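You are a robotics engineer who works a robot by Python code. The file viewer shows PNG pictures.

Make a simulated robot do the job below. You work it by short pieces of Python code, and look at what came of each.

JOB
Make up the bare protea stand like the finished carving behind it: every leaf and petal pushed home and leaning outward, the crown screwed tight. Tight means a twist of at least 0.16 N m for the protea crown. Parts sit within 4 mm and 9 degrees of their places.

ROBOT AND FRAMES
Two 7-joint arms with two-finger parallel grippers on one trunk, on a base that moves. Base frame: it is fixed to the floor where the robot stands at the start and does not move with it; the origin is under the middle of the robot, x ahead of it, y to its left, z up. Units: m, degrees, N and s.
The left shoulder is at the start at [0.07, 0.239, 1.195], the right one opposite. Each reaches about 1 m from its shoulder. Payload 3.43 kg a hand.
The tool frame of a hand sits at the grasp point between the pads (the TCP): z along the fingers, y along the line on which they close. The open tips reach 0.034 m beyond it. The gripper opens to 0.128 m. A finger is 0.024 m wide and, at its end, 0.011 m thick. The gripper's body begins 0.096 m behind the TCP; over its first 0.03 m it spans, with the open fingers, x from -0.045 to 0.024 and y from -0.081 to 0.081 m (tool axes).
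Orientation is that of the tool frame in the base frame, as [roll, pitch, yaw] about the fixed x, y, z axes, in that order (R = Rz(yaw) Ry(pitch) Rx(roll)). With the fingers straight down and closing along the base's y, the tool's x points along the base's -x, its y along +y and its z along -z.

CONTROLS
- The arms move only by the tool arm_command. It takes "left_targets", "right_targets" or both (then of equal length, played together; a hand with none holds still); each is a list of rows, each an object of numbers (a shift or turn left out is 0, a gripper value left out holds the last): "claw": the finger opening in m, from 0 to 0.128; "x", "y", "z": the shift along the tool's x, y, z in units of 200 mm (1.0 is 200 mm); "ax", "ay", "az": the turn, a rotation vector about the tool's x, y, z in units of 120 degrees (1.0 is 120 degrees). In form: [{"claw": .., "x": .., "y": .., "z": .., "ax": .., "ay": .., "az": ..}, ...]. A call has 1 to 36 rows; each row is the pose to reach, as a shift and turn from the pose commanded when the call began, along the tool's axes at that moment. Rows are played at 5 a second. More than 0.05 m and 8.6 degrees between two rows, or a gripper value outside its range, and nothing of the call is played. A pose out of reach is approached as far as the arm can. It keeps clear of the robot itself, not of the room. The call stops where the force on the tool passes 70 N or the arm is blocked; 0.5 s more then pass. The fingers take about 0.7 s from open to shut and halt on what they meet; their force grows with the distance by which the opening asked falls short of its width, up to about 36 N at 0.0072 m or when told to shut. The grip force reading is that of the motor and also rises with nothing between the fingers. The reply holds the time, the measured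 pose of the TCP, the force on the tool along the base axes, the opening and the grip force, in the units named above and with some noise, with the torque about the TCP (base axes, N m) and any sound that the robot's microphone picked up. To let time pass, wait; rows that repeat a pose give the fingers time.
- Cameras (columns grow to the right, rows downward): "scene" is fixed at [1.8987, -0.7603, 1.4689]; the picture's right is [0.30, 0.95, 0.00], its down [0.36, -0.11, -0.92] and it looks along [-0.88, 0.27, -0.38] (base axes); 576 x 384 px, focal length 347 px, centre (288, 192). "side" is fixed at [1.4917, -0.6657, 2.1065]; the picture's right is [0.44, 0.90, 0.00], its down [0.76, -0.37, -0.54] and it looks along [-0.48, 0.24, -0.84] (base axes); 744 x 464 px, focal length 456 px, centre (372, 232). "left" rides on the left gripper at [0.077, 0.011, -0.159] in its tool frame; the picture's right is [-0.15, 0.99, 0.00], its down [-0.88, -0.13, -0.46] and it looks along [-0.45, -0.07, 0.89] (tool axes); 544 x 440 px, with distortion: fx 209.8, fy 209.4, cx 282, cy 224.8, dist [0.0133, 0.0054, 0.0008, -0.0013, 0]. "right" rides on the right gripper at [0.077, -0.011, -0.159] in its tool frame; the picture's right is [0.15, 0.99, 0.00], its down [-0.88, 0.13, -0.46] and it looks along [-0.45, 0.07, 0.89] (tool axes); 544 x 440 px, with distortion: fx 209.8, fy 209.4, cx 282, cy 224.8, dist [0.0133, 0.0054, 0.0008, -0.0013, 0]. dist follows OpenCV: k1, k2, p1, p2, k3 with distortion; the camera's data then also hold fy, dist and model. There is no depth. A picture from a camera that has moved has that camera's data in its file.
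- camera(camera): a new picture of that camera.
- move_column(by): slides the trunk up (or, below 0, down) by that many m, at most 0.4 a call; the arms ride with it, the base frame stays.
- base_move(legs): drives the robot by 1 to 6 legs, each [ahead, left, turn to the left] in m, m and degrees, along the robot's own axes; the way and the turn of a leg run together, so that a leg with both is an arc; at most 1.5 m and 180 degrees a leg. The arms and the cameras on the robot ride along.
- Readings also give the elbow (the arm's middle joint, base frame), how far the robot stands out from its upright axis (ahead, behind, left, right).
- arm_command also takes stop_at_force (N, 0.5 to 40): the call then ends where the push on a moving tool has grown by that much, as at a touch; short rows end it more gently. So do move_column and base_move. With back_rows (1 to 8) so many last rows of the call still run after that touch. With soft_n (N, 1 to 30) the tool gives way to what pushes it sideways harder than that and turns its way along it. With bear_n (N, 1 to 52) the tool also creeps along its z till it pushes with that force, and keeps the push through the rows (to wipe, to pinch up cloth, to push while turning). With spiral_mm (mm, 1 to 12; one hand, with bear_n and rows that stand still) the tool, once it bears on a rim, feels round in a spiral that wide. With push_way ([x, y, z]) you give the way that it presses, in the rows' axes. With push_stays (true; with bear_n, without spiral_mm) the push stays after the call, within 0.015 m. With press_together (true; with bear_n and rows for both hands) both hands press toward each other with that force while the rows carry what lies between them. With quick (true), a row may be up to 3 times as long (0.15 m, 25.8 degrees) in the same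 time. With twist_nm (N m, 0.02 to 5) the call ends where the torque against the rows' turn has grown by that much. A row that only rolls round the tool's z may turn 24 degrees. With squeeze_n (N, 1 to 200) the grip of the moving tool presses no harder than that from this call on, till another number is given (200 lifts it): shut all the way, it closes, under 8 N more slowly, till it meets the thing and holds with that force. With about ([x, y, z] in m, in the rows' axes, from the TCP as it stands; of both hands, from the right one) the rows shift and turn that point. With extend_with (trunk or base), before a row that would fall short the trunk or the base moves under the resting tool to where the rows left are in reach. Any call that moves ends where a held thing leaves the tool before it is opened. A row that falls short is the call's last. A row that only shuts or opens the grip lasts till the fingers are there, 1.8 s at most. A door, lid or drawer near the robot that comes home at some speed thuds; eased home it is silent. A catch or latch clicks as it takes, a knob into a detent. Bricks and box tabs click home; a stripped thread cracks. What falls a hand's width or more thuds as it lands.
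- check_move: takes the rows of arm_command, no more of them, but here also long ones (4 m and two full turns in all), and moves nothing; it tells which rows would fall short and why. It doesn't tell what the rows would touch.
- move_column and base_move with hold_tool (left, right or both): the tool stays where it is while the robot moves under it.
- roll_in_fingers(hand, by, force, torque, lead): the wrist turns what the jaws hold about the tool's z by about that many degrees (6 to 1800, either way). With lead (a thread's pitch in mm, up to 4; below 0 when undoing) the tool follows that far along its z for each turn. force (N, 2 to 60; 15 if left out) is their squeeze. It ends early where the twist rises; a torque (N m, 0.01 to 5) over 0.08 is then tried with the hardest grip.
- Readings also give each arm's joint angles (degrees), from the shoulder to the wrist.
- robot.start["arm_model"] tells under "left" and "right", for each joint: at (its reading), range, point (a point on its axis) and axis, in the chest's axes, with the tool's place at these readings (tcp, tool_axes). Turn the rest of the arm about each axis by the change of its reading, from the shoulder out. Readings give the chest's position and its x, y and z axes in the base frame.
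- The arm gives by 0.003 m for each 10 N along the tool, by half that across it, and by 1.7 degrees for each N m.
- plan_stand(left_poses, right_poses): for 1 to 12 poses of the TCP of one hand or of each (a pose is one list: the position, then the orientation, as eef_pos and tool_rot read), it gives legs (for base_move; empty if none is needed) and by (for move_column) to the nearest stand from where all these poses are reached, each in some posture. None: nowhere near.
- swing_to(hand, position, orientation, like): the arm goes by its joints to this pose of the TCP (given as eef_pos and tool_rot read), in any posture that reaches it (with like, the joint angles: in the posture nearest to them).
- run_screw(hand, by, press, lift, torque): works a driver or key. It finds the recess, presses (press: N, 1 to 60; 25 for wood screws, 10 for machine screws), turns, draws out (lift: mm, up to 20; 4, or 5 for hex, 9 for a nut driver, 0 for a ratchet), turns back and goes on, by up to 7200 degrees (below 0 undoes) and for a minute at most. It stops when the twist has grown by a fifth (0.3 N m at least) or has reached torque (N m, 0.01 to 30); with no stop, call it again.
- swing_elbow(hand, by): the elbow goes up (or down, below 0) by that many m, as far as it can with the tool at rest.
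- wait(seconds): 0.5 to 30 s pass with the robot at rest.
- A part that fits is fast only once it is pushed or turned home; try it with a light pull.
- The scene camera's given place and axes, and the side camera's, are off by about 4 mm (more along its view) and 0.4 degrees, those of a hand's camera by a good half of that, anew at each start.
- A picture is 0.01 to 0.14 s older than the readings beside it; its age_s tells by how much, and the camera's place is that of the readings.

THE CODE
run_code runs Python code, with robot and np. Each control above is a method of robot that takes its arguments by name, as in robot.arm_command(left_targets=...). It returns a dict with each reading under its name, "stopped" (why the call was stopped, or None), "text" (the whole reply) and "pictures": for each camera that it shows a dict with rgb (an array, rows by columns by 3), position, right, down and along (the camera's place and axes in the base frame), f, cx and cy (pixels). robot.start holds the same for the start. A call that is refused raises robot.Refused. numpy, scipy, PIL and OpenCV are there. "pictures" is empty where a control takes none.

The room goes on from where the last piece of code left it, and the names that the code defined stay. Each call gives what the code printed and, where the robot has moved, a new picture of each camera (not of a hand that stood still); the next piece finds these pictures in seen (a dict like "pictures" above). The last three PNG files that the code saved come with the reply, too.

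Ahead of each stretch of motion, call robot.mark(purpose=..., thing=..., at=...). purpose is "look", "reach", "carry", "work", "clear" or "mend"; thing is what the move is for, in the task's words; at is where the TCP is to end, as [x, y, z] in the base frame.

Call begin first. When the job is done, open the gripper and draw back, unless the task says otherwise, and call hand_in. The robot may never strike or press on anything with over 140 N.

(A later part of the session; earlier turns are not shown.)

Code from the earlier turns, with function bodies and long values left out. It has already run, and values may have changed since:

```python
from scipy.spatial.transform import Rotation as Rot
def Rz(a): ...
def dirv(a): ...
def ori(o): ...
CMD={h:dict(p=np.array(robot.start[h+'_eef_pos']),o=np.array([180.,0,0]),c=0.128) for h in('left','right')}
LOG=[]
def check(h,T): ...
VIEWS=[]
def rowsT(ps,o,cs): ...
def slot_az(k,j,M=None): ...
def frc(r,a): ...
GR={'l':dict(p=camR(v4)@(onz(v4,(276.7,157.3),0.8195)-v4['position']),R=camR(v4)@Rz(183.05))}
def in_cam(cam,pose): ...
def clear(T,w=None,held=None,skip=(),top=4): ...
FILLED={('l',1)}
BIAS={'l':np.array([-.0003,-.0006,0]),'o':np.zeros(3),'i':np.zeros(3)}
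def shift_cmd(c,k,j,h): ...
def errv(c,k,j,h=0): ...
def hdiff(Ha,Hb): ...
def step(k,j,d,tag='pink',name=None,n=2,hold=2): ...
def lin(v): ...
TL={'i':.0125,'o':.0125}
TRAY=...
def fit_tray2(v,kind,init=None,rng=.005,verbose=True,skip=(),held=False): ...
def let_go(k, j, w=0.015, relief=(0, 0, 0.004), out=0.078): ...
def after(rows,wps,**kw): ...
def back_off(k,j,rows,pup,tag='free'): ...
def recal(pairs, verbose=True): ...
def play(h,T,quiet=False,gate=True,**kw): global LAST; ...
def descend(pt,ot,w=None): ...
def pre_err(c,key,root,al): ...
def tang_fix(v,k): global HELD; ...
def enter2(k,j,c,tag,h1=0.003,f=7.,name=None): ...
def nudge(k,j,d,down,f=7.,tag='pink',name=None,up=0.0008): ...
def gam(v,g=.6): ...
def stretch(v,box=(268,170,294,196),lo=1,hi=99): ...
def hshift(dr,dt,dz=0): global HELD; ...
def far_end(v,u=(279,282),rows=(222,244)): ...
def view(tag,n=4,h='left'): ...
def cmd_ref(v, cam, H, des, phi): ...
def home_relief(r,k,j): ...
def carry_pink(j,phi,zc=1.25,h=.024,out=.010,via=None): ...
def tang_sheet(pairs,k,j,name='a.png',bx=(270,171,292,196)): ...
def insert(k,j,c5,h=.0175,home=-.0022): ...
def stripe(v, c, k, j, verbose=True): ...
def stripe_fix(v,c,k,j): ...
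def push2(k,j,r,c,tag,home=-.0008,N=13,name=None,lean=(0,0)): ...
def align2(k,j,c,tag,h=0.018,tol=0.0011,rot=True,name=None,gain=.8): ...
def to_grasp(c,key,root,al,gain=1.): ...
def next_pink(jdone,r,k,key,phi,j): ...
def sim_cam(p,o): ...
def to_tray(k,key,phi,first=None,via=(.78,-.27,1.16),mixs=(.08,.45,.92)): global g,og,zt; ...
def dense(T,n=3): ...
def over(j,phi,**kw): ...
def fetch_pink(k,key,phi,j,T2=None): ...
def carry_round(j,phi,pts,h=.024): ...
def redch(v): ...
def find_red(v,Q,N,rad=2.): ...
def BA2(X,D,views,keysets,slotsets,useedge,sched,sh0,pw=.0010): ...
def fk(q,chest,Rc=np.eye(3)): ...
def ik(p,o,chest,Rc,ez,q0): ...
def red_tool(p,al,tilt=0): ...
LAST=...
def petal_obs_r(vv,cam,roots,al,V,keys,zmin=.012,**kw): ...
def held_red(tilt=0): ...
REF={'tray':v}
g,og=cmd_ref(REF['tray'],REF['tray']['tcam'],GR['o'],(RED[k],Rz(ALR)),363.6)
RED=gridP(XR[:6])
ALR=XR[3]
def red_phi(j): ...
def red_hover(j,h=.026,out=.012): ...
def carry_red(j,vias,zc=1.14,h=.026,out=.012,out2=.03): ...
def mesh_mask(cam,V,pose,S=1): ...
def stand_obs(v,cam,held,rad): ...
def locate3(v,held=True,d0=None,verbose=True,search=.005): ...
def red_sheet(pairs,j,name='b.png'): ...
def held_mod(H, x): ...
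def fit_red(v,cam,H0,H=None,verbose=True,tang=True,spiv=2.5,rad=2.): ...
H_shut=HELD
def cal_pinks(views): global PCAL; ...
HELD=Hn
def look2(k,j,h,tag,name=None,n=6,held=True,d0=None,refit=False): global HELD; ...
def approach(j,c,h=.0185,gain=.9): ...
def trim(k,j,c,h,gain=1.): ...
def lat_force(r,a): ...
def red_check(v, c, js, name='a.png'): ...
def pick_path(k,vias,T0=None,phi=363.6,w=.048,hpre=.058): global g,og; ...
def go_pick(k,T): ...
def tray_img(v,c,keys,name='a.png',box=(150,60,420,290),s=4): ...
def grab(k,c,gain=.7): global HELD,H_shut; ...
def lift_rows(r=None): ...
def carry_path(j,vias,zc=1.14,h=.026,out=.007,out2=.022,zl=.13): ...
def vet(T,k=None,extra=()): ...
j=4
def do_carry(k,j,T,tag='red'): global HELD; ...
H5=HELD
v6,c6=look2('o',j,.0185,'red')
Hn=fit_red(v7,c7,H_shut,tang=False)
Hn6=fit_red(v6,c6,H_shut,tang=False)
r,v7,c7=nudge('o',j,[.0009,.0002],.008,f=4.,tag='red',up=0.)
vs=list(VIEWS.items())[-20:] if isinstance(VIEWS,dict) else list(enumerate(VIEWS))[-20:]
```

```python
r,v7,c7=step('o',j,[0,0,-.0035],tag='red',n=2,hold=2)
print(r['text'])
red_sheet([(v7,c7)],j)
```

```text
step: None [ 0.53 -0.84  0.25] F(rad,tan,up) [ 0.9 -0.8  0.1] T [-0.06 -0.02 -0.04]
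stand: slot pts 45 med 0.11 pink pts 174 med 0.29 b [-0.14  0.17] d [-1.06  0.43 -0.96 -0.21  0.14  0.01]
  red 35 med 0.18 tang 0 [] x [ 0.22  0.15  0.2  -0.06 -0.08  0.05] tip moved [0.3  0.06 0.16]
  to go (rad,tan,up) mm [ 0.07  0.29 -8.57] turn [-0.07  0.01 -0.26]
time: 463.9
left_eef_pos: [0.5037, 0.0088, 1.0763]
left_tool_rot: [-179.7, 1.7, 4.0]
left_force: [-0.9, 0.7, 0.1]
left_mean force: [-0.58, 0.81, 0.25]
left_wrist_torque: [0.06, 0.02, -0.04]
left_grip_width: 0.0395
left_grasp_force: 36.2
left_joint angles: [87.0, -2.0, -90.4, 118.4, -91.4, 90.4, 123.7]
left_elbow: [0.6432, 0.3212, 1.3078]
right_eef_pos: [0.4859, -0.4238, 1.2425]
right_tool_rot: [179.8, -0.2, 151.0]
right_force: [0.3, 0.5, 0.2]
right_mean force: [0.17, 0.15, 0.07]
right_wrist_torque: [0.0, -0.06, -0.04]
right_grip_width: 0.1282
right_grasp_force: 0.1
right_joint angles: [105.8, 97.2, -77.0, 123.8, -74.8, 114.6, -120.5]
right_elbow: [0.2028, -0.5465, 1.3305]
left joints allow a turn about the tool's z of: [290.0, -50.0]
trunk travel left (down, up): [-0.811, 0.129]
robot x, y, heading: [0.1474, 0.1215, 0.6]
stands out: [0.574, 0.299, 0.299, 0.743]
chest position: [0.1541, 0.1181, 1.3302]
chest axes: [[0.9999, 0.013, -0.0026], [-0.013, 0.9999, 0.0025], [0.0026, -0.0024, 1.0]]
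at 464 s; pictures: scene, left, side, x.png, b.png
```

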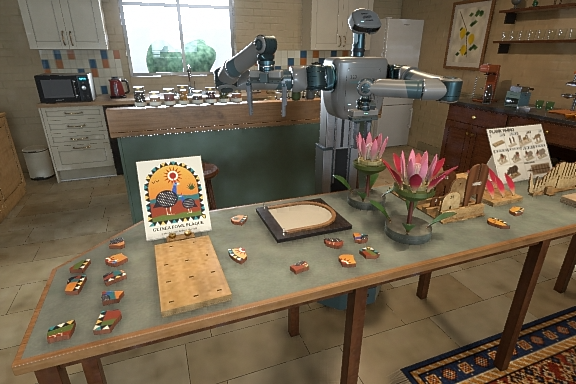

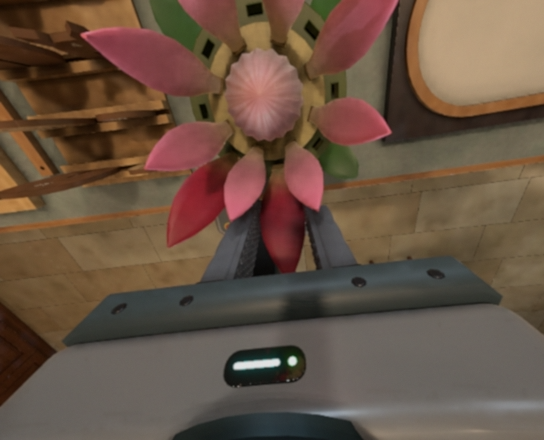

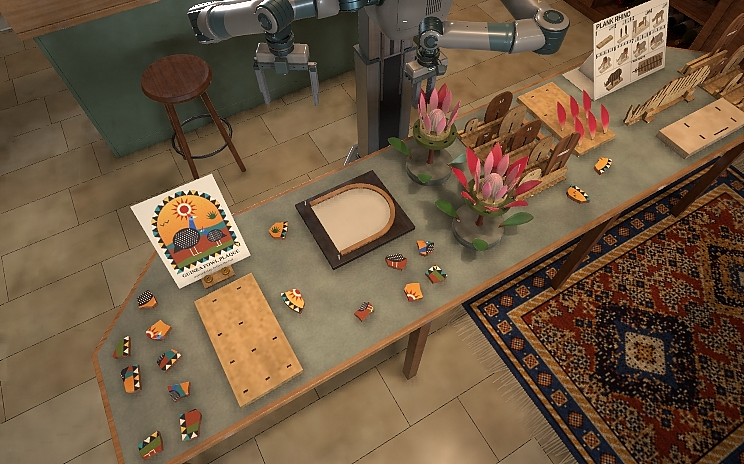

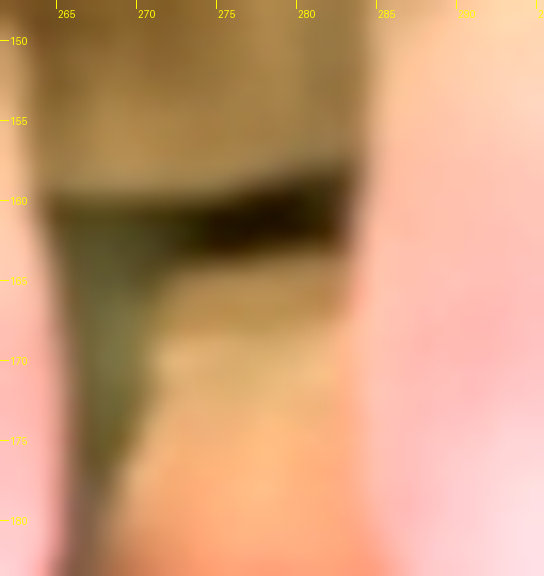

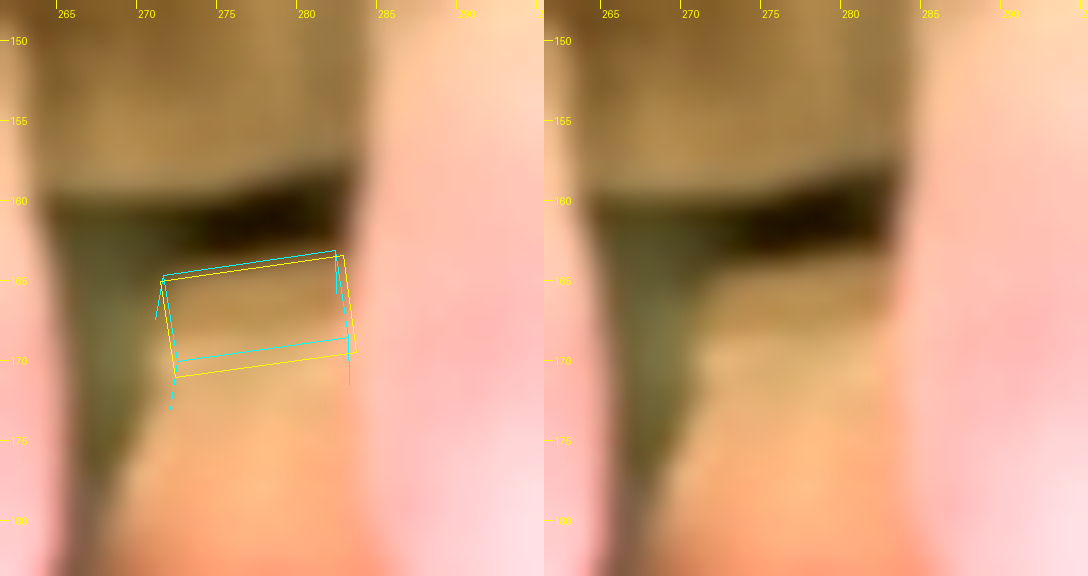

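```python
r,v8,c8=push2('o',j,r,c7,'red',home=-.0022,N=11,lean=(-.002,0))
red_sheet([(v8,c8)],j); print(r['left_eef_pos'])
```

```text
push:  w 0.0395 F(rad,tan,up) [ 1.1 -0.5 11.3] T [-0.04 -0.04 -0.06]
stand: slot pts 46 med 0.1 pink pts 180 med 0.28 b [-0.09  0.14] d [-1.29  0.28  0.41 -0.2   0.31 -0.09]
  red 33 med 0.19 tang 0 [] x [ 0.21  0.16  0.19 -0.07 -0.08  0.06] tip moved [0.3  0.05 0.15]
  to go (rad,tan,up) mm [-0.09  0.8   3.31] turn [-0.13 -0.02 -0.19]
[0.5035, 0.0093, 1.0639]
at 466 s; pictures: scene, left, side, x.png, b.png
```

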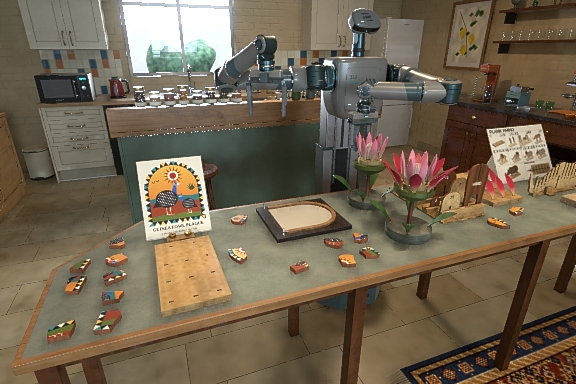

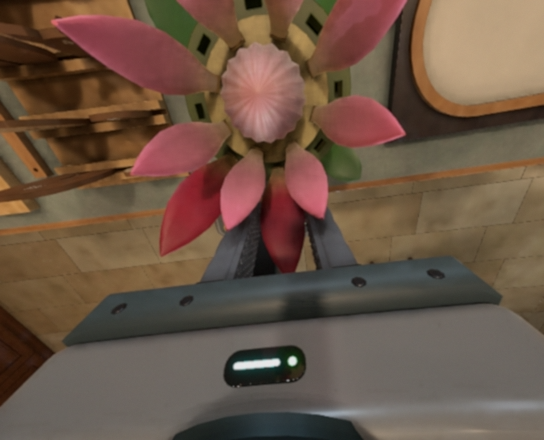

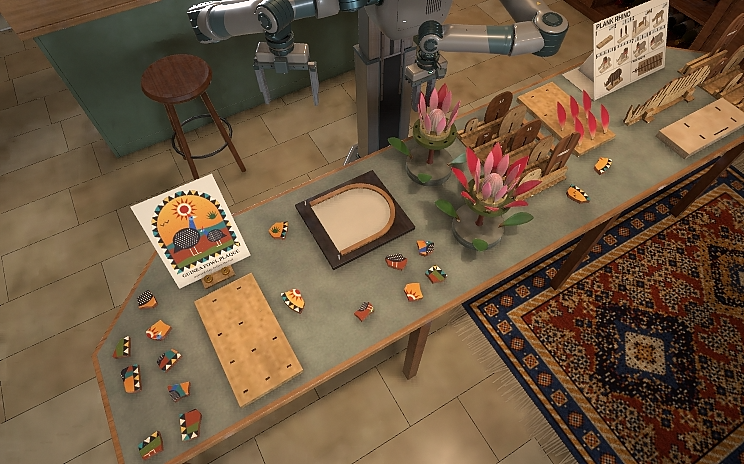

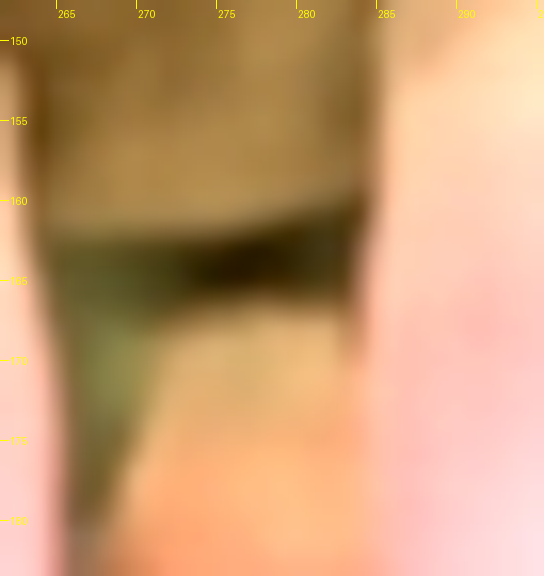

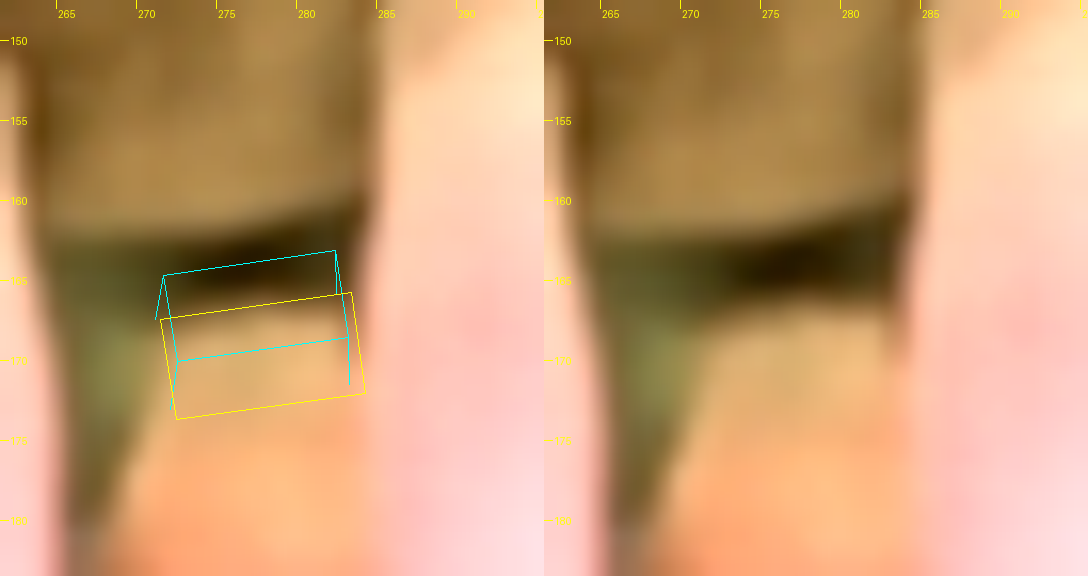

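```python
r,v9,c9=step('o',j,[-.0005,0,-.002],tag='red',n=1,hold=1)
print(r['left_eef_pos'], home_relief(r,'o',j))
```

```text
step: None [0. 0. 0.] F(rad,tan,up) [ 4.  -1.4 14.3] T [-0.1  -0.07 -0.06]
stand: slot pts 42 med 0.11 pink pts 179 med 0.3 b [-0.08  0.16] d [-1.32  0.21  0.37 -0.17  0.29 -0.12]
  red 33 med 0.19 tang 0 [] x [ 0.16  0.16  0.16 -0.13  0.04  0.12] tip moved [ 0.11 -0.05  0.17]
  to go (rad,tan,up) mm [-0.55  0.79  3.65] turn [-0.04  0.06 -0.18]
[0.5032, 0.0092, 1.0637] [ 0.0015 -0.0006  0.006 ]
at 466 s; pictures: scene, side
```

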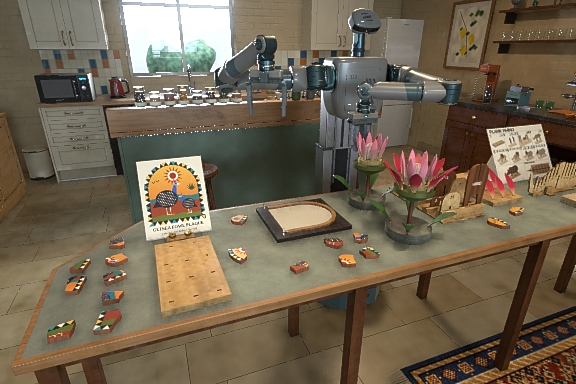

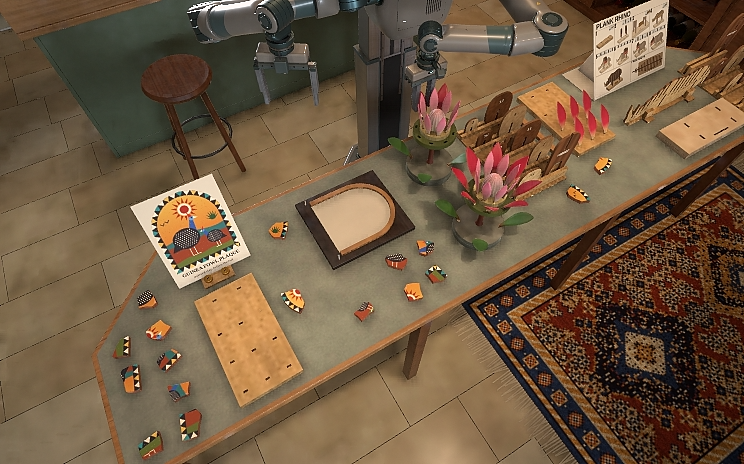

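```python
def release(j,r,out=.078,outr=.006):
    fl,fz=lat_force(r,slot_az('o',j)); rel=np.r_[np.clip(fl*.0004,[-.0025,-.001],[.0025,.001]),max(0,fz)*.00033]
    rows,pup=let_go('o',j,w=.048,relief=rel,out=out); pup=pup+outr*dirv(slot_az('o',j))
    T=np.r_[rows,after(rows,[(pup,None,None)],v=.03,ease=1.2)]; d_=clear(dense(T),w=.048,top=3)
    assert d_>.001
    vf,cf=back_off('o',j,rows,pup); REF['stand']=vf; red_check(vf,cf,sorted(jj for kk,jj in FILLED if kk=='o')); return vf,cf
vf,cf=release(j,r)
k=(1,0)
T=pick_path(k,[([.495,.10,1.155],.2),([.58,.25,1.14],.5),([.63,.45,1.08],.9)])
print(len(T),g.round(4),og.round(2)); print(check('left',T)); clear(dense(T),top=6,skip=(f'red{k}',))
```

```text
clearance mm [('o4/finger', 4), ('i4/finger', 10), ('i3/finger', 10)]
F(rad,tan,up) [-0.  -0.6  0.4] T [ 0.02 -0.01  0.02]
stand: slot pts 35 med 0.08 pink pts 141 med 0.25 b [-0.2   0.17] d [-0.87  0.01 -0.61 -0.17  0.17 -0.05]

 red 3 pts 56 height off home mm -0.9 tilt (side,out) deg [0.3 0.5]
 red 4 pts 58 height off home mm 1.1 tilt (side,out) deg [ 0.4 -0.5]
18 [0.6383 0.5654 0.8929] [364.03  -0.33  -0.16]
every row is in reach
clearance mm [('i3/finger', 14), ('i4/finger', 18), ('o3/finger', 25), ('red(1, 1)/finger', 27), ('o4/finger', 32), ('i2/finger', 36)]
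at 468 s; pictures: scene, left, side, a.png
```

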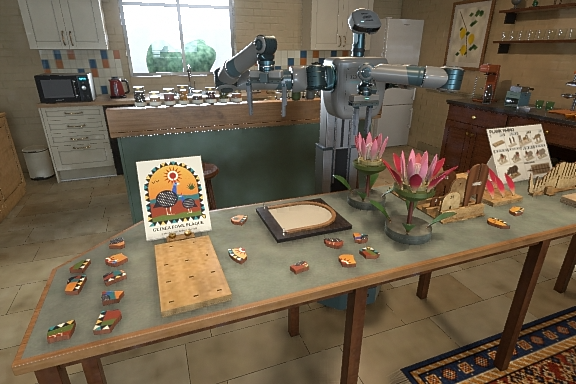

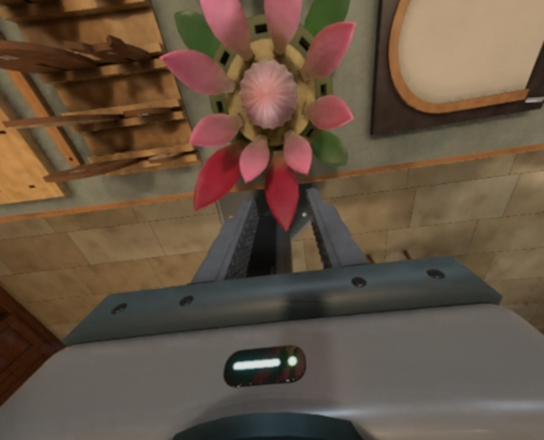

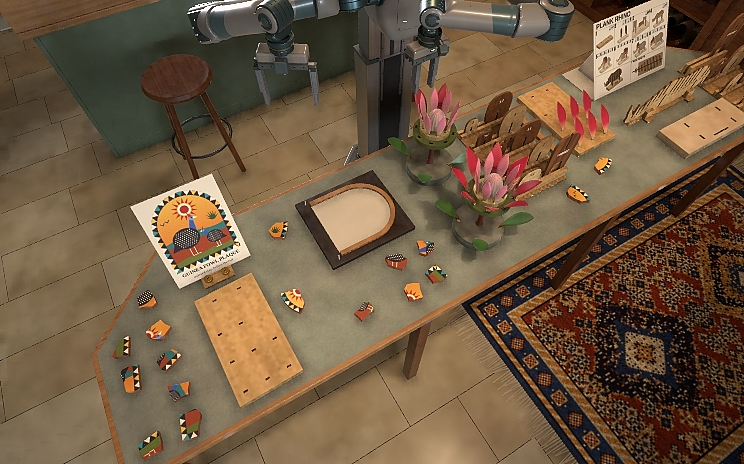

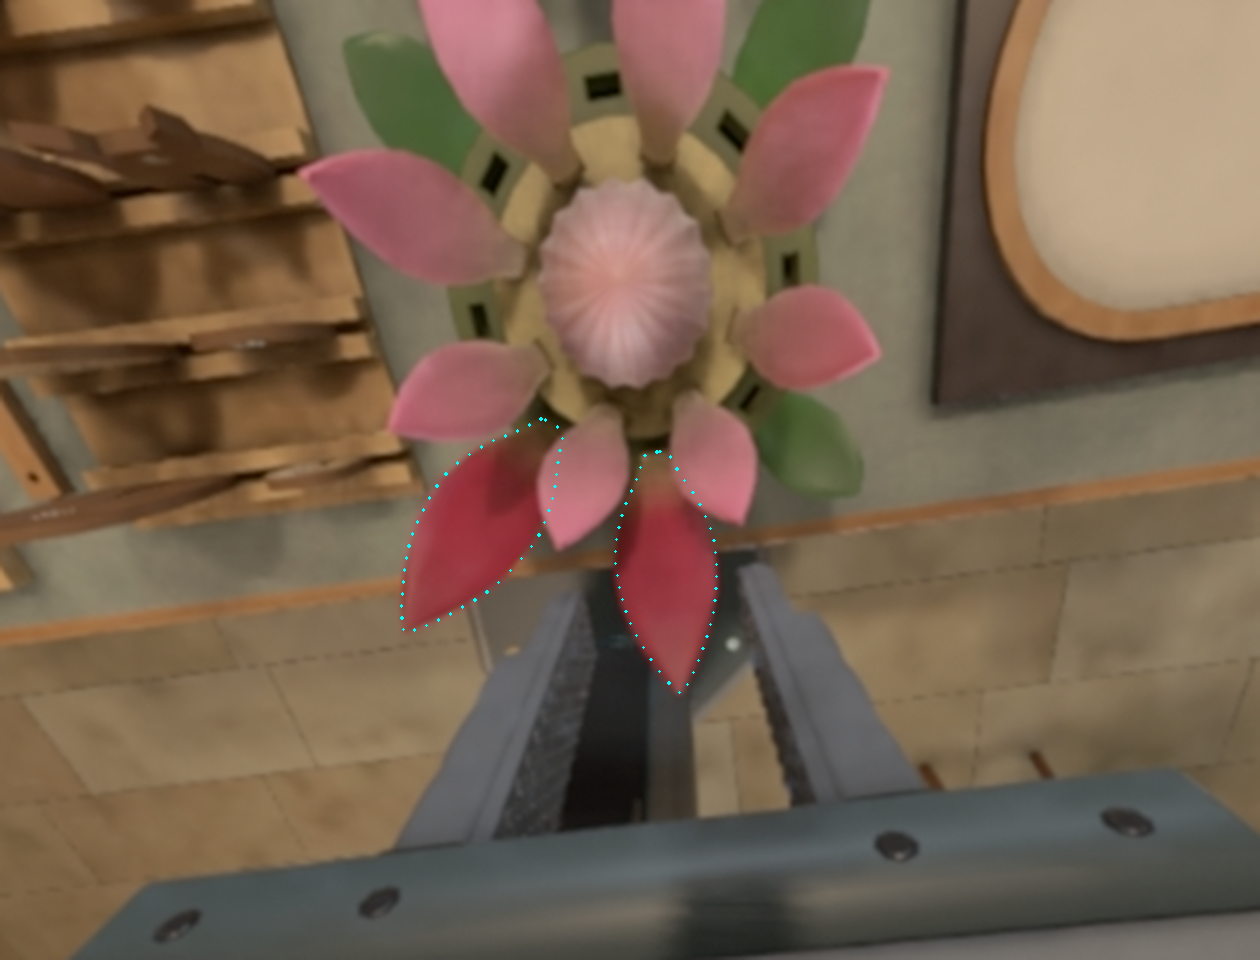

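```python
T=pick_path(k,[([.487,.10,1.17],.2),([.58,.25,1.145],.5),([.63,.45,1.08],.9)])
assert clear(dense(T),top=4,skip=(f'red{k}',))>.015
v,c=go_pick(k,T); c_td=[v['td']]
v3,c3=grab(k,c); tray_img(v3,c3,TRAY['o']['left'])
```

```text
clearance mm [('i4/finger', 18), ('i3/finger', 18), ('red(1, 1)/finger', 27), ('o3/finger', 33)]
t 472.9 stop: None | p [0.6413, 0.568, 0.9519] o [364.1  -0.1  -0.3] F [-0.4, 0.5, 0.0] T [0.02, 0.0, -0.01] w 0.0488 g 0.0 
   q [68.7, 71.1, -86.7, 111.7, -103.1, 77.1, 45.2] elbow [0.3721, 0.7546, 1.2693]
    ["left joints allow a turn about the tool's z of: [210.0, -120.0]"]
tray [(370, 0.27), (44, 0.24)] d [ 1.08 -0.14  1.36 -0.03  0.24 -0.19]
tcp to go (tool) mm [-0.25  0.1  61.88] turn [ 0.21  0.18 -0.13]
down None [0.2, 0.1, -0.4]
tray [(471, 0.37), (44, 0.34)] d [ 2.05 -1.52  0.47 -0.05  0.24 -0.09]
tcp to go (tool) mm [ 1.27 -1.38  3.5 ] turn [ 0.06 -0.24 -0.15]
NOT SHUT
at 475 s; pictures: scene, left, side, a.png
```

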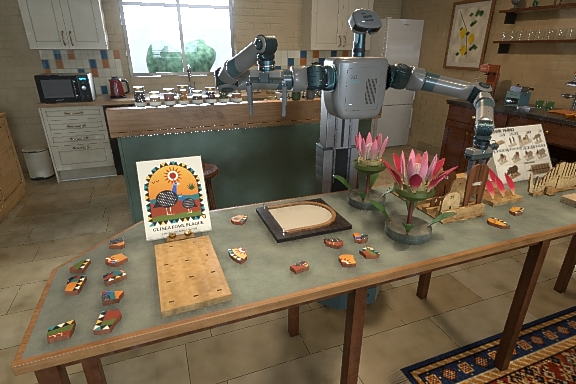

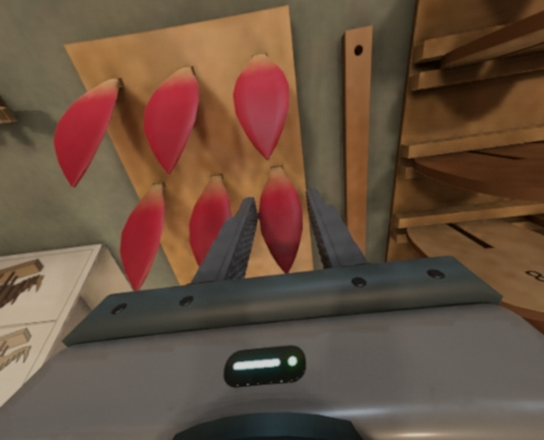

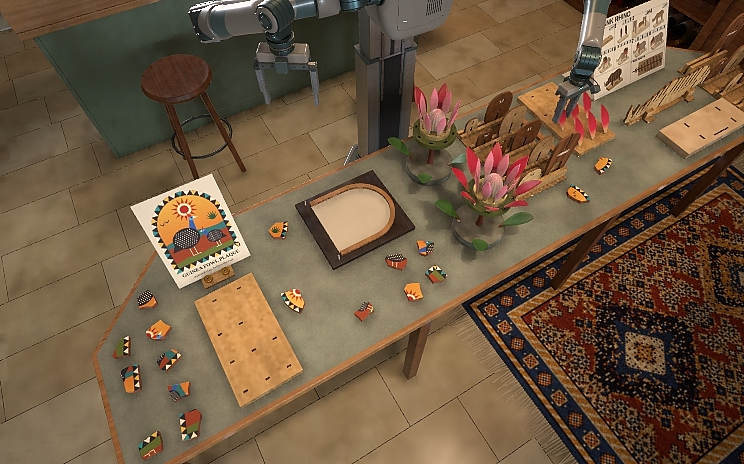

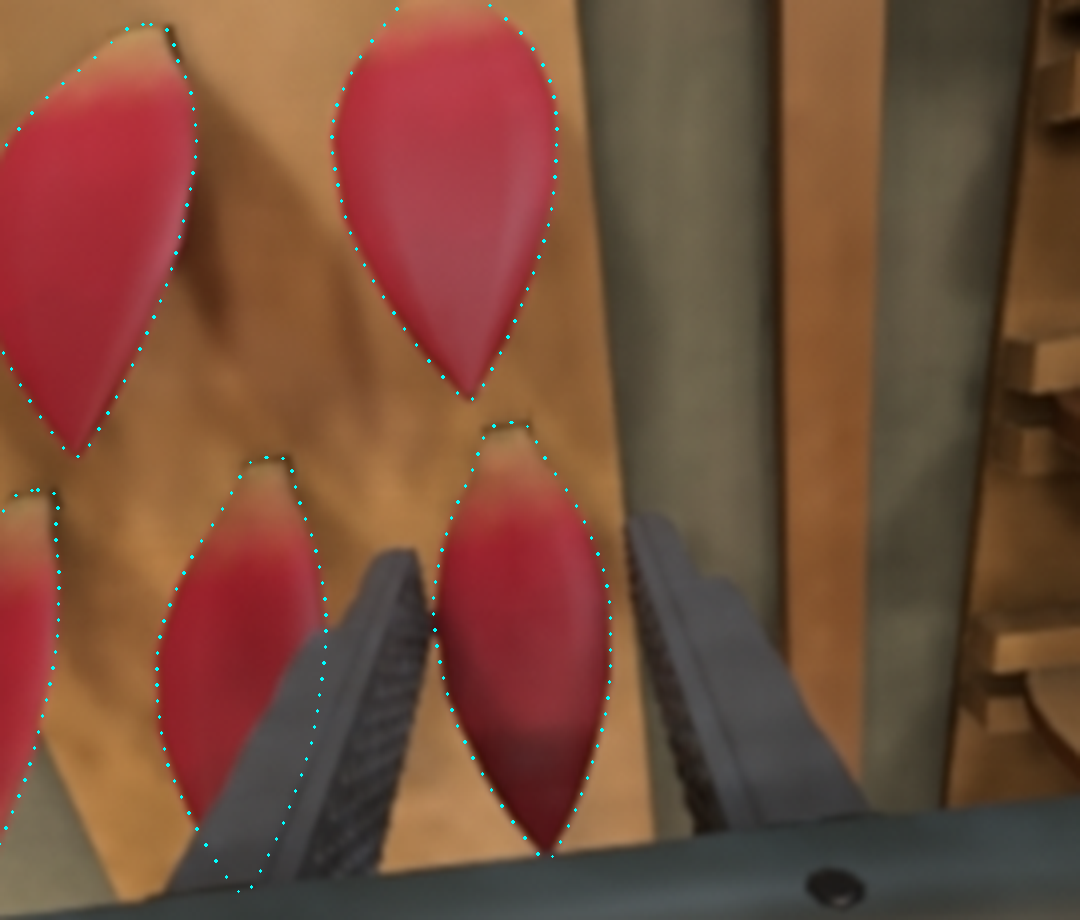

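```python
def shut_on(k,v2,c2):
    global HELD,H_shut
    e=pre_err(c2,'o',RED[k],ALR); REF['tray']=v2
    o=CMD['left']['o']; w=CMD['left']['c']; d=np.array([e[0] if abs(e[0])>.001 else 0,e[1] if abs(e[1])>.0003 else 0,e[2] if abs(e[2])>.001 else 0]); pt=CMD['left']['p']+ori(o)@d
    cs=[w,w,0] if np.linalg.norm(d)>.0015 else [w,0] if np.linalg.norm(d)>0 else [0]
    r=play('left',rowsT([pt]*len(cs),o,cs),gate=False)
    v3=view('redshut'); c3=fit_tray2(v3,'o',init=v2['td'],rng=0); HELD=in_cam(c3,(RED[k],Rz(ALR))); H_shut=HELD; hdiff(HELD,GR['o']); return v3,c3
def grab(k,c,gain=.8):
    pt,ot=to_grasp(c,'o',RED[k],ALR,gain=gain); r=play('left',descend(pt,ot),quiet=True); print('down',r['stopped'],r['left_force'])
    v2=view('redat'); c2=fit_tray2(v2,'o',init=c_td[0]); e=pre_err(c2,'o',RED[k],ALR)
    if r['stopped'] or np.abs(e[:2]).max()>.0035 or abs(e[2])>.005: print('NOT SHUT'); return v2,c2
    return shut_on(k,v2,c2)
v3,c3=shut_on(k,v3,c3); tray_img(v3,c3,TRAY['o']['left'])
j=5
T=carry_path(j,[([.63,.46,1.11],0.1),([.58,.24,1.18],.3),([.47,.11,1.20],.55),([.455,-.01,1.20],.85)],zc=1.18)
print(T.round(3)); vet(T,k)
```

```text
tcp to go (tool) mm [ 1.27 -1.38  3.5 ] turn [ 0.06 -0.24 -0.15]
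t 476.0 stop: None | p [0.6395, 0.5697, 0.8895] o [364.   -0.4  -0.2] F [-0.2, -0.5, 0.6] T [-0.02, -0.04, -0.02] w 0.0397 g 35.9 
   q [64.0, 68.7, -90.1, 107.5, -107.5, 69.6, 45.2] elbow [0.3789, 0.7499, 1.25]
    ["left joints allow a turn about the tool's z of: [220.0, -130.0]"]
tray [(447, 0.47), (42, 0.44)] d [ 1.31  0.13  0.41 -0.02  0.3  -0.04]
  dH (rad,tan,up) mm [-0.31  0.92 -0.01] deg [ 0.12 -0.07 -0.21]
[[  0.639   0.567   0.89  363.937  -0.457  -0.011   0.   ]
 [  0.639   0.567   0.896 363.937  -0.457  -0.011   0.   ]
 [  0.639   0.567   0.904 363.937  -0.457  -0.011   0.   ]
 [  0.639   0.567   0.917 363.937  -0.457  -0.011   0.   ]
 [  0.639   0.567   0.929 363.937  -0.457  -0.011   0.   ]
 [  0.639   0.567   0.953 363.937  -0.457  -0.011   0.   ]
 [  0.639   0.565   0.99  364.032  -0.457  -0.011   0.   ]
 [  0.638   0.548   1.029 364.733  -0.454  -0.008   0.   ]
 [  0.635   0.518   1.059 365.99   -0.451  -0.004   0.   ]
 [  0.631   0.485   1.086 367.386  -0.446   0.002   0.   ]
 [  0.626   0.449   1.108 368.885  -0.442   0.007   0.   ]
 [  0.619   0.41    1.125 370.465  -0.437   0.013   0.   ]
 [  0.61    0.37    1.139 372.089  -0.432   0.018   0.   ]
 [  0.601   0.331   1.151 373.717  -0.426   0.024   0.   ]
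 [  0.59    0.291   1.163 375.442  -0.421   0.031   0.   ]
 [  0.575   0.252   1.174 377.49   -0.415   0.038   0.   ]
 [  0.555   0.216   1.183 379.86   -0.407   0.046   0.   ]
 [  0.53    0.181   1.189 382.506  -0.399   0.056   0.   ]
 [  0.503   0.149   1.194 385.327  -0.39    0.066   0.   ]
 [  0.481   0.112   1.198 388.753  -0.38    0.079   0.   ]
 [  0.466   0.072   1.2   392.954  -0.367   0.094   0.   ]
 [  0.46    0.03    1.2   397.66   -0.352   0.111   0.   ]
 [  0.465  -0.012   1.197 402.246  -0.338   0.127   0.   ]
 [  0.487  -0.048   1.189 405.903  -0.326   0.14    0.   ]
 [  0.512  -0.071   1.166 408.514  -0.318   0.15    0.   ]
 [  0.52   -0.068   1.13  408.858  -0.317   0.151   0.   ]
 [  0.524  -0.064   1.107 408.858  -0.317   0.151   0.   ]
 [  0.527  -0.061   1.095 408.858  -0.317   0.151   0.   ]]
28 rows; every row is in reach
clearance mm [('red(1, 1)/finger', 10), ('o4/finger', 24), ('i5/finger', 24), ('i4/finger', 24), ('red(2, 0)/finger', 46)]
part clearance mm [('i4', 20), ('i5', 21), ('red(2, 0)', 24)]
at 476 s; pictures: scene, left, side, a.png
```

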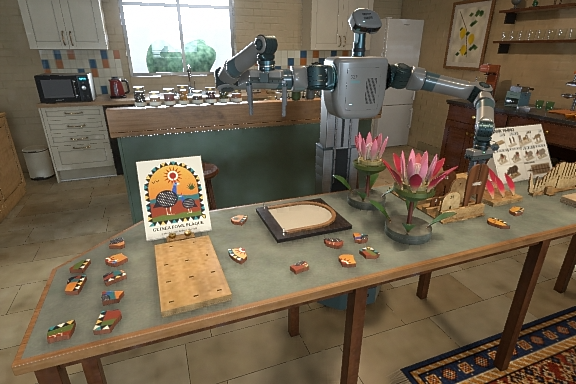

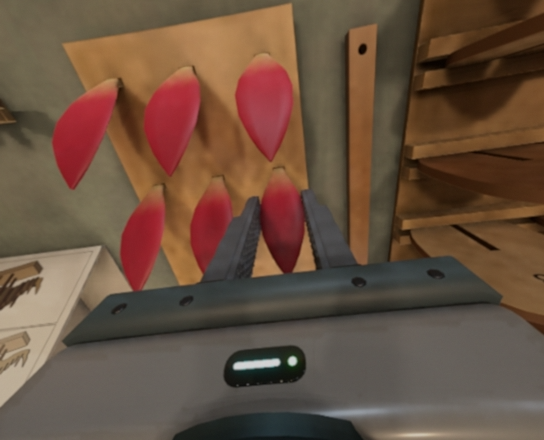

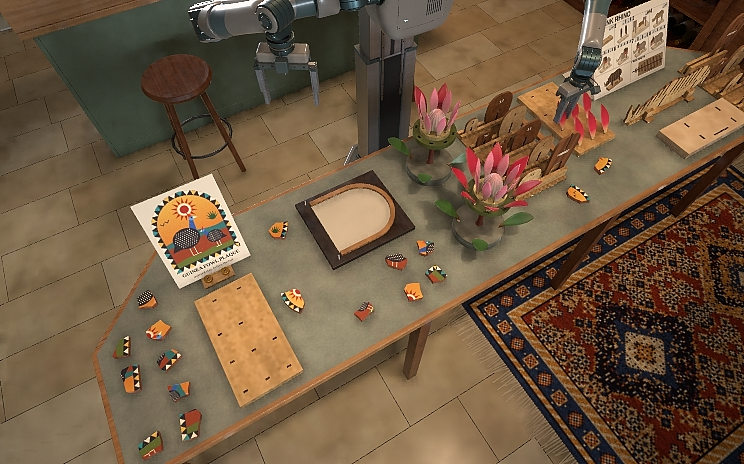

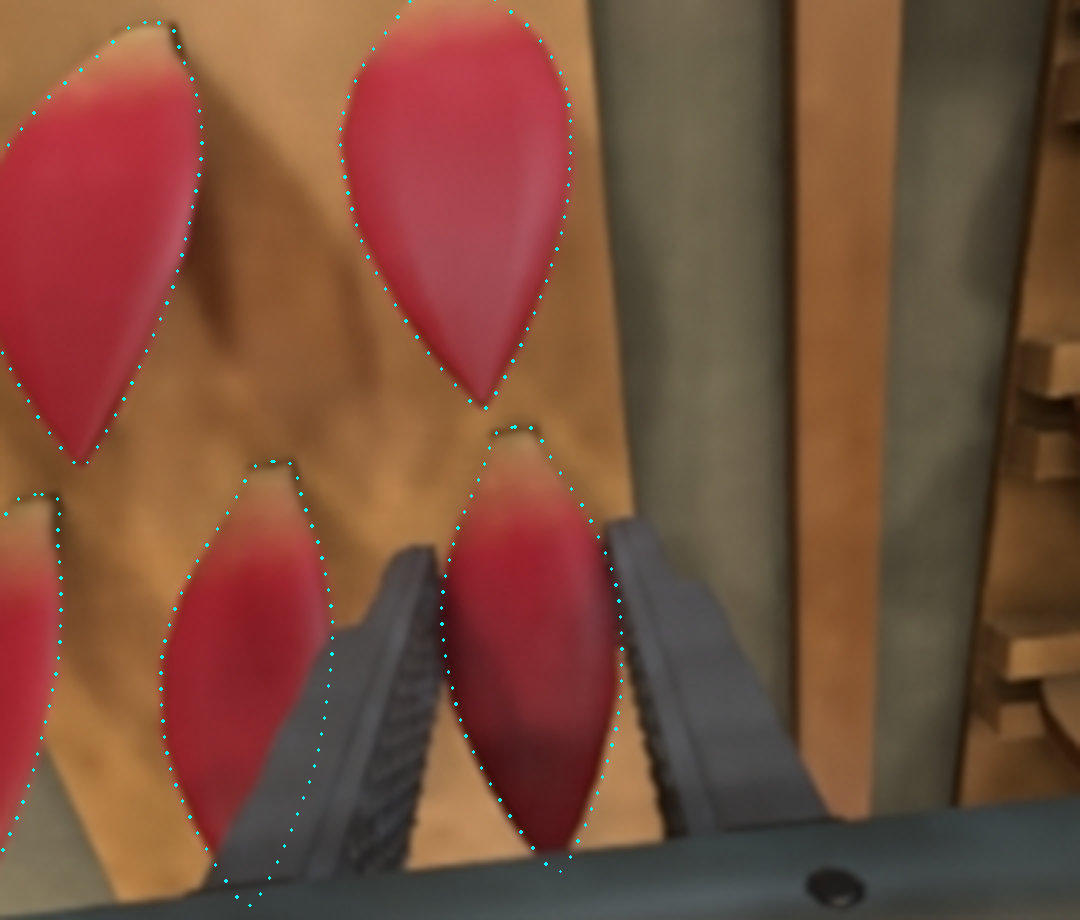

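```python
H_shut=dict(p=H_shut['p'],R=H_shut['R']@Rot.from_rotvec([np.radians(.8),0,0]).as_matrix()); HELD=H_shut
T=carry_path(j,[([.63,.46,1.11],0.1),([.58,.24,1.18],.3),([.47,.11,1.20],.55),([.455,-.01,1.20],.85)],zc=1.18)
vet(T,k)
v5,c5=do_carry(k,j,T)
```

```text
28 rows; every row is in reach
clearance mm [('red(1, 1)/finger', 10), ('i5/finger', 24), ('i4/finger', 24), ('o4/finger', 24), ('red(2, 0)/finger', 46)]
part clearance mm [('i4', 20), ('i5', 21), ('red(2, 0)', 24)]
t 482.6 stop: None | p [0.5277, -0.0585, 1.0959] o [408.7  -0.   -1. ] F [0.4, 0.1, -0.4] T [0.01, 0.02, 0.01] w 0.0397 g 35.9 
   q [94.9, -9.9, -93.7, 105.2, -85.8, 84.6, 162.9] elbow [0.6358, 0.2602, 1.3636]
    ["left joints allow a turn about the tool's z of: [330.0, -10.0]"]
stand: slot pts 30 med 0.09 pink pts 146 med 0.28 b [-0.15  0.24] d [-1.01 -0.04  0.26 -0.47  0.13  0.  ]
  red 53 med 0.15 tang 5 [-0.1 -0.   0.   0.1  0.1] x [-0.17  0.04 -0.16 -0.15 -0.05  0.21] tip moved [-0.11 -0.23 -0.19]
  dH (rad,tan,up) mm [-0.12 -0.2  -0.19] deg [-0.15 -0.05  0.21]
  to go (rad,tan,up) mm [-6.8  -0.56 -2.  ] turn [ 0.02  0.4  -0.19]
at 483 s; pictures: scene, left, side, x.png, b.png
```

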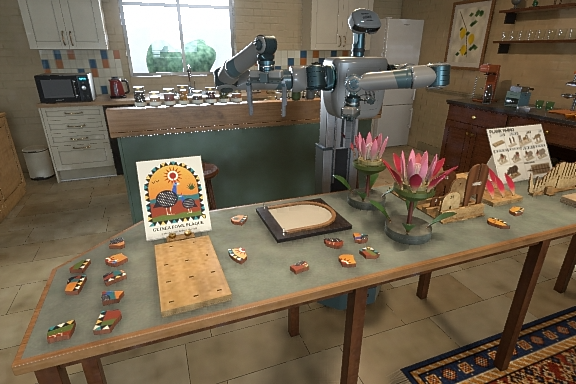

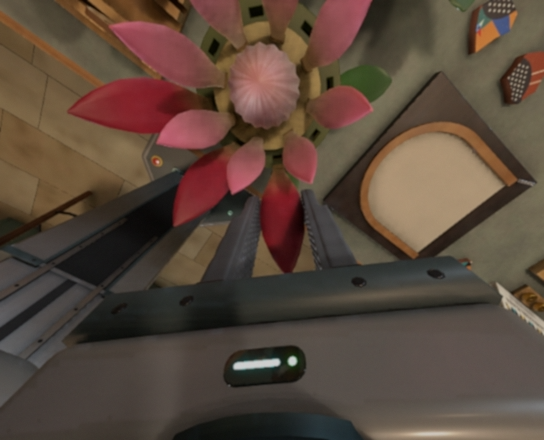

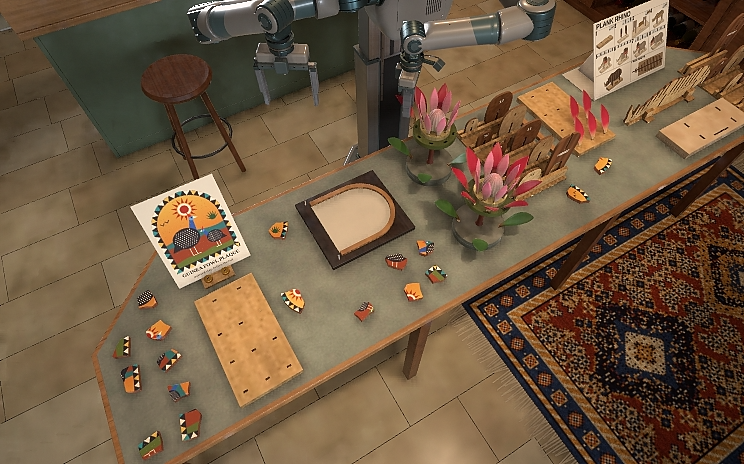

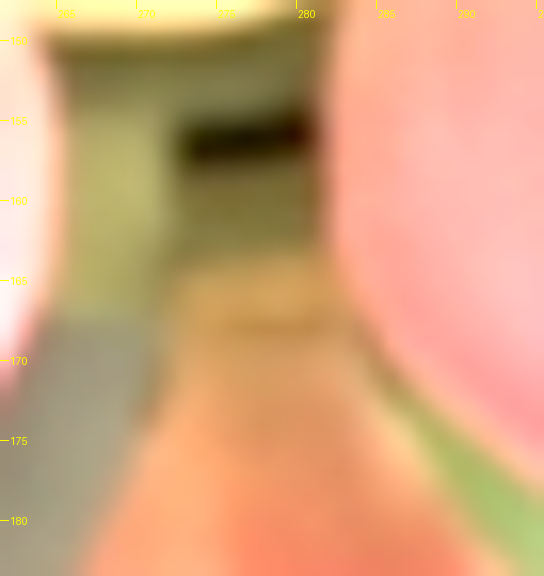

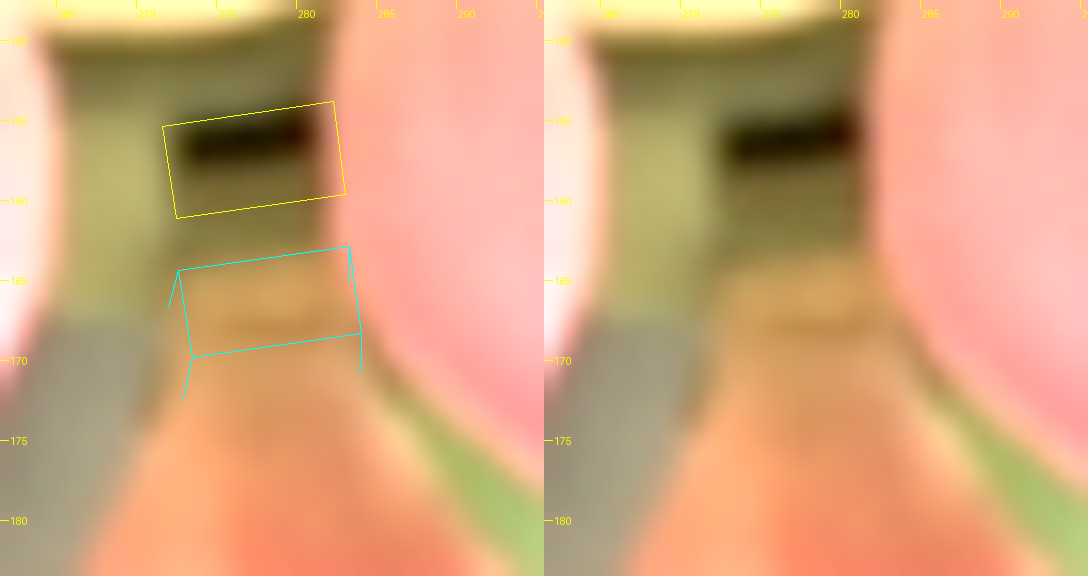

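```python
H5=HELD
def to_mouth(j,c5):
    r=approach(j,c5); frc(r,slot_az('o',j))
    v6,c6=look2('o',j,.0185,'red')
    Hn=fit_red(v6,c6,H_shut); hdiff(Hn,H5); red_sheet([(v6,c6)],j); return v6,c6
v6,c6=to_mouth(j,c5); print(LAST['left_joint angles'])
```

```text
F(rad,tan,up) [ 0.3 -0.2  0.3] T [-0.01  0.03 -0.01]
stand: slot pts 29 med 0.06 pink pts 153 med 0.33 b [-0.16  0.26] d [-0.62 -1.21  0.82 -0.46  0.14 -0.01]
  red 46 med 0.13 tang 0 [] x [-0.06  0.01 -0.08 -0.01 -0.25  0.06] tip moved [ 0.22 -0.03 -0.2 ]
  to go (rad,tan,up) mm [-0.79  0.16  0.26] turn [-0.23  0.21 -0.23]
  red 46 med 0.15 tang 6 [-0.1 -0.1  0.   0.   0.1  0. ] x [-0.16  0.07 -0.16 -0.11  0.11  0.19] tip moved [-0.28 -0.14 -0.11]
  dH (rad,tan,up) mm [-0.13  0.08  0.08] deg [ 0.04  0.16 -0.02]
[94.3, -9.3, -94.7, 105.9, -87.0, 84.1, 162.9]
at 484 s; pictures: scene, left, side, x.png, b.png
```

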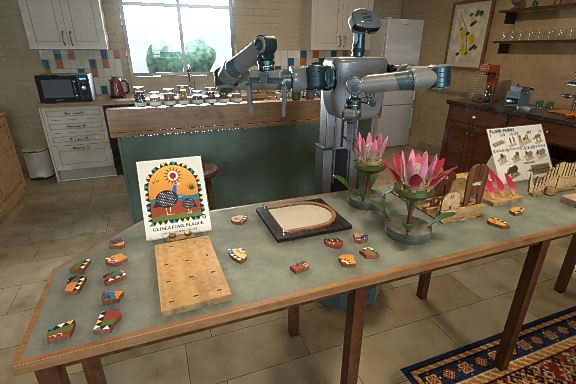

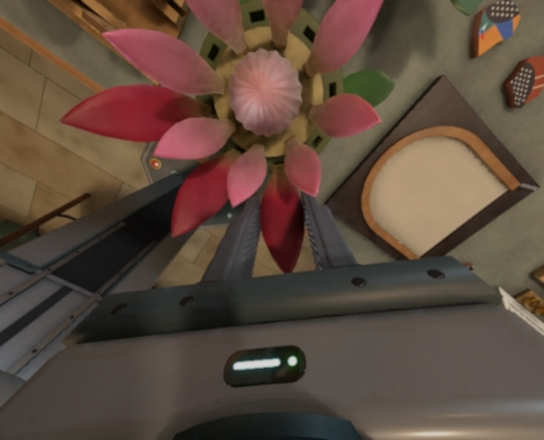

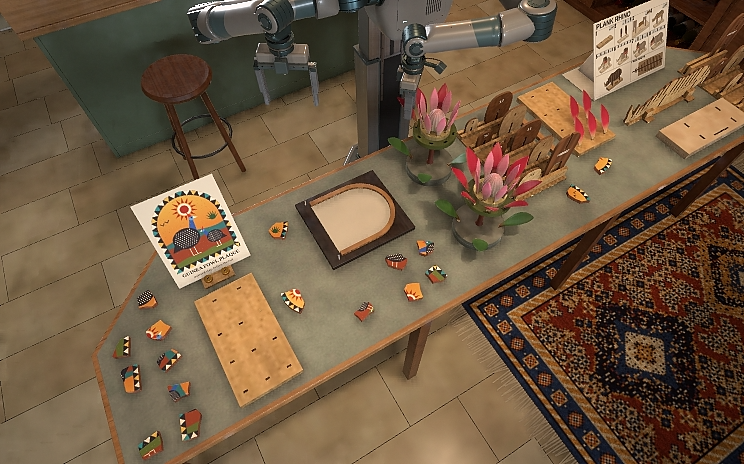

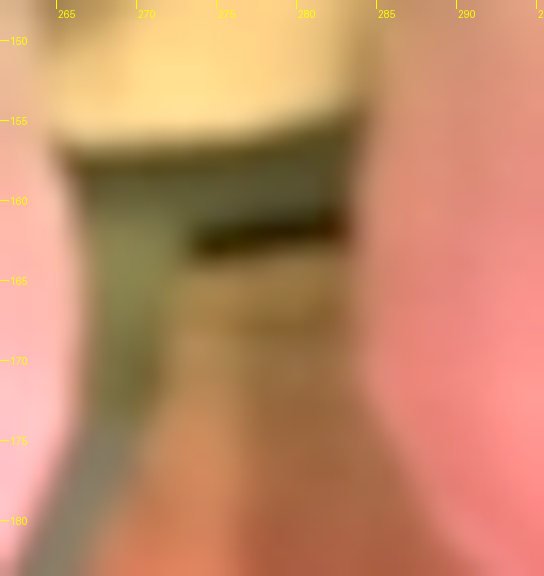

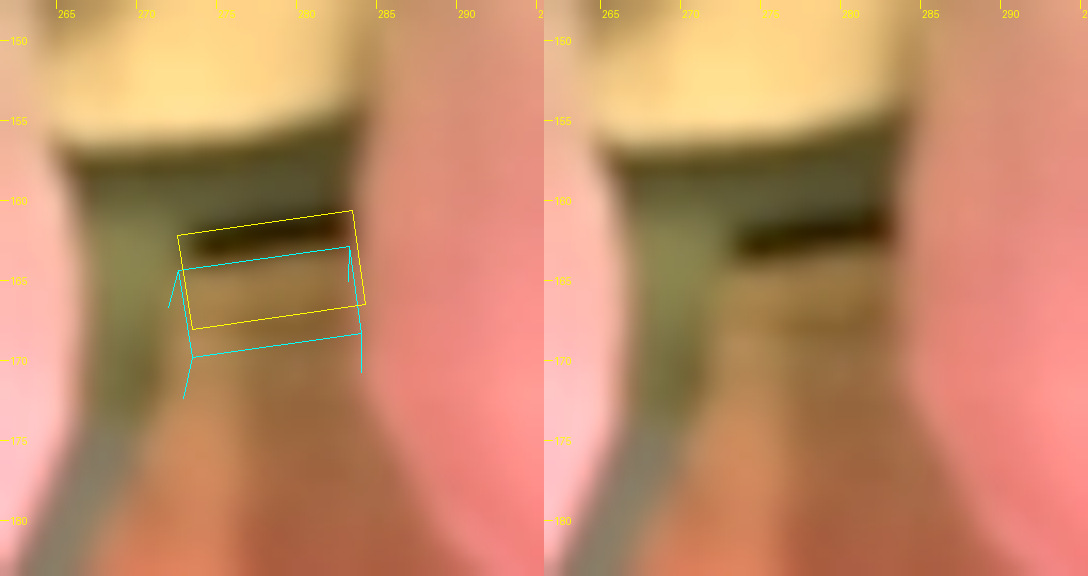

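```python
def seat(j,c6,f=6.):
    robot.mark(purpose='work',thing='red petal',at=[float(x) for x in shift_cmd(c6,'o',j,-.0025)])
    r,v7,c7=enter2('o',j,c6,'red',h1=.004,f=f)
    if r['stopped'] or -errv(c7,'o',j)[2]>.0085 or abs(r['left_force'][2])>4: print('NOT PUSHED'); red_sheet([(v7,c7)],j); return r,v7,c7
    r,v8,c8=push2('o',j,r,c7,'red',home=-.0026,N=12.5,lean=(-.002,0)); red_sheet([(v7,c7),(v8,c8)],j); print(r['left_eef_pos']); return r,v8,c8
hshift(-.12,.04)
r,v8,c8=seat(j,c6)
```

```text
enter: stopped in row 5 ( F(rad,tan,up) [-0.8  0.8 -0.2] T [-0.03  0.04 -0.03]
stand: slot pts 30 med 0.08 pink pts 155 med 0.32 b [-0.15  0.18] d [-0.8  -0.68 -0.49 -0.44  0.12  0.01]
  red 47 med 0.17 tang 0 [] x [-0.11 -0.08 -0.05 -0.18  0.73  0.16] tip moved [-0.92 -0.36  0.32]
  to go (rad,tan,up) mm [  0.33  -2.28 -14.12] turn [-0.35  0.22 -0.27]
NOT PUSHED
at 485 s; pictures: scene, left, side, x.png, b.png
```

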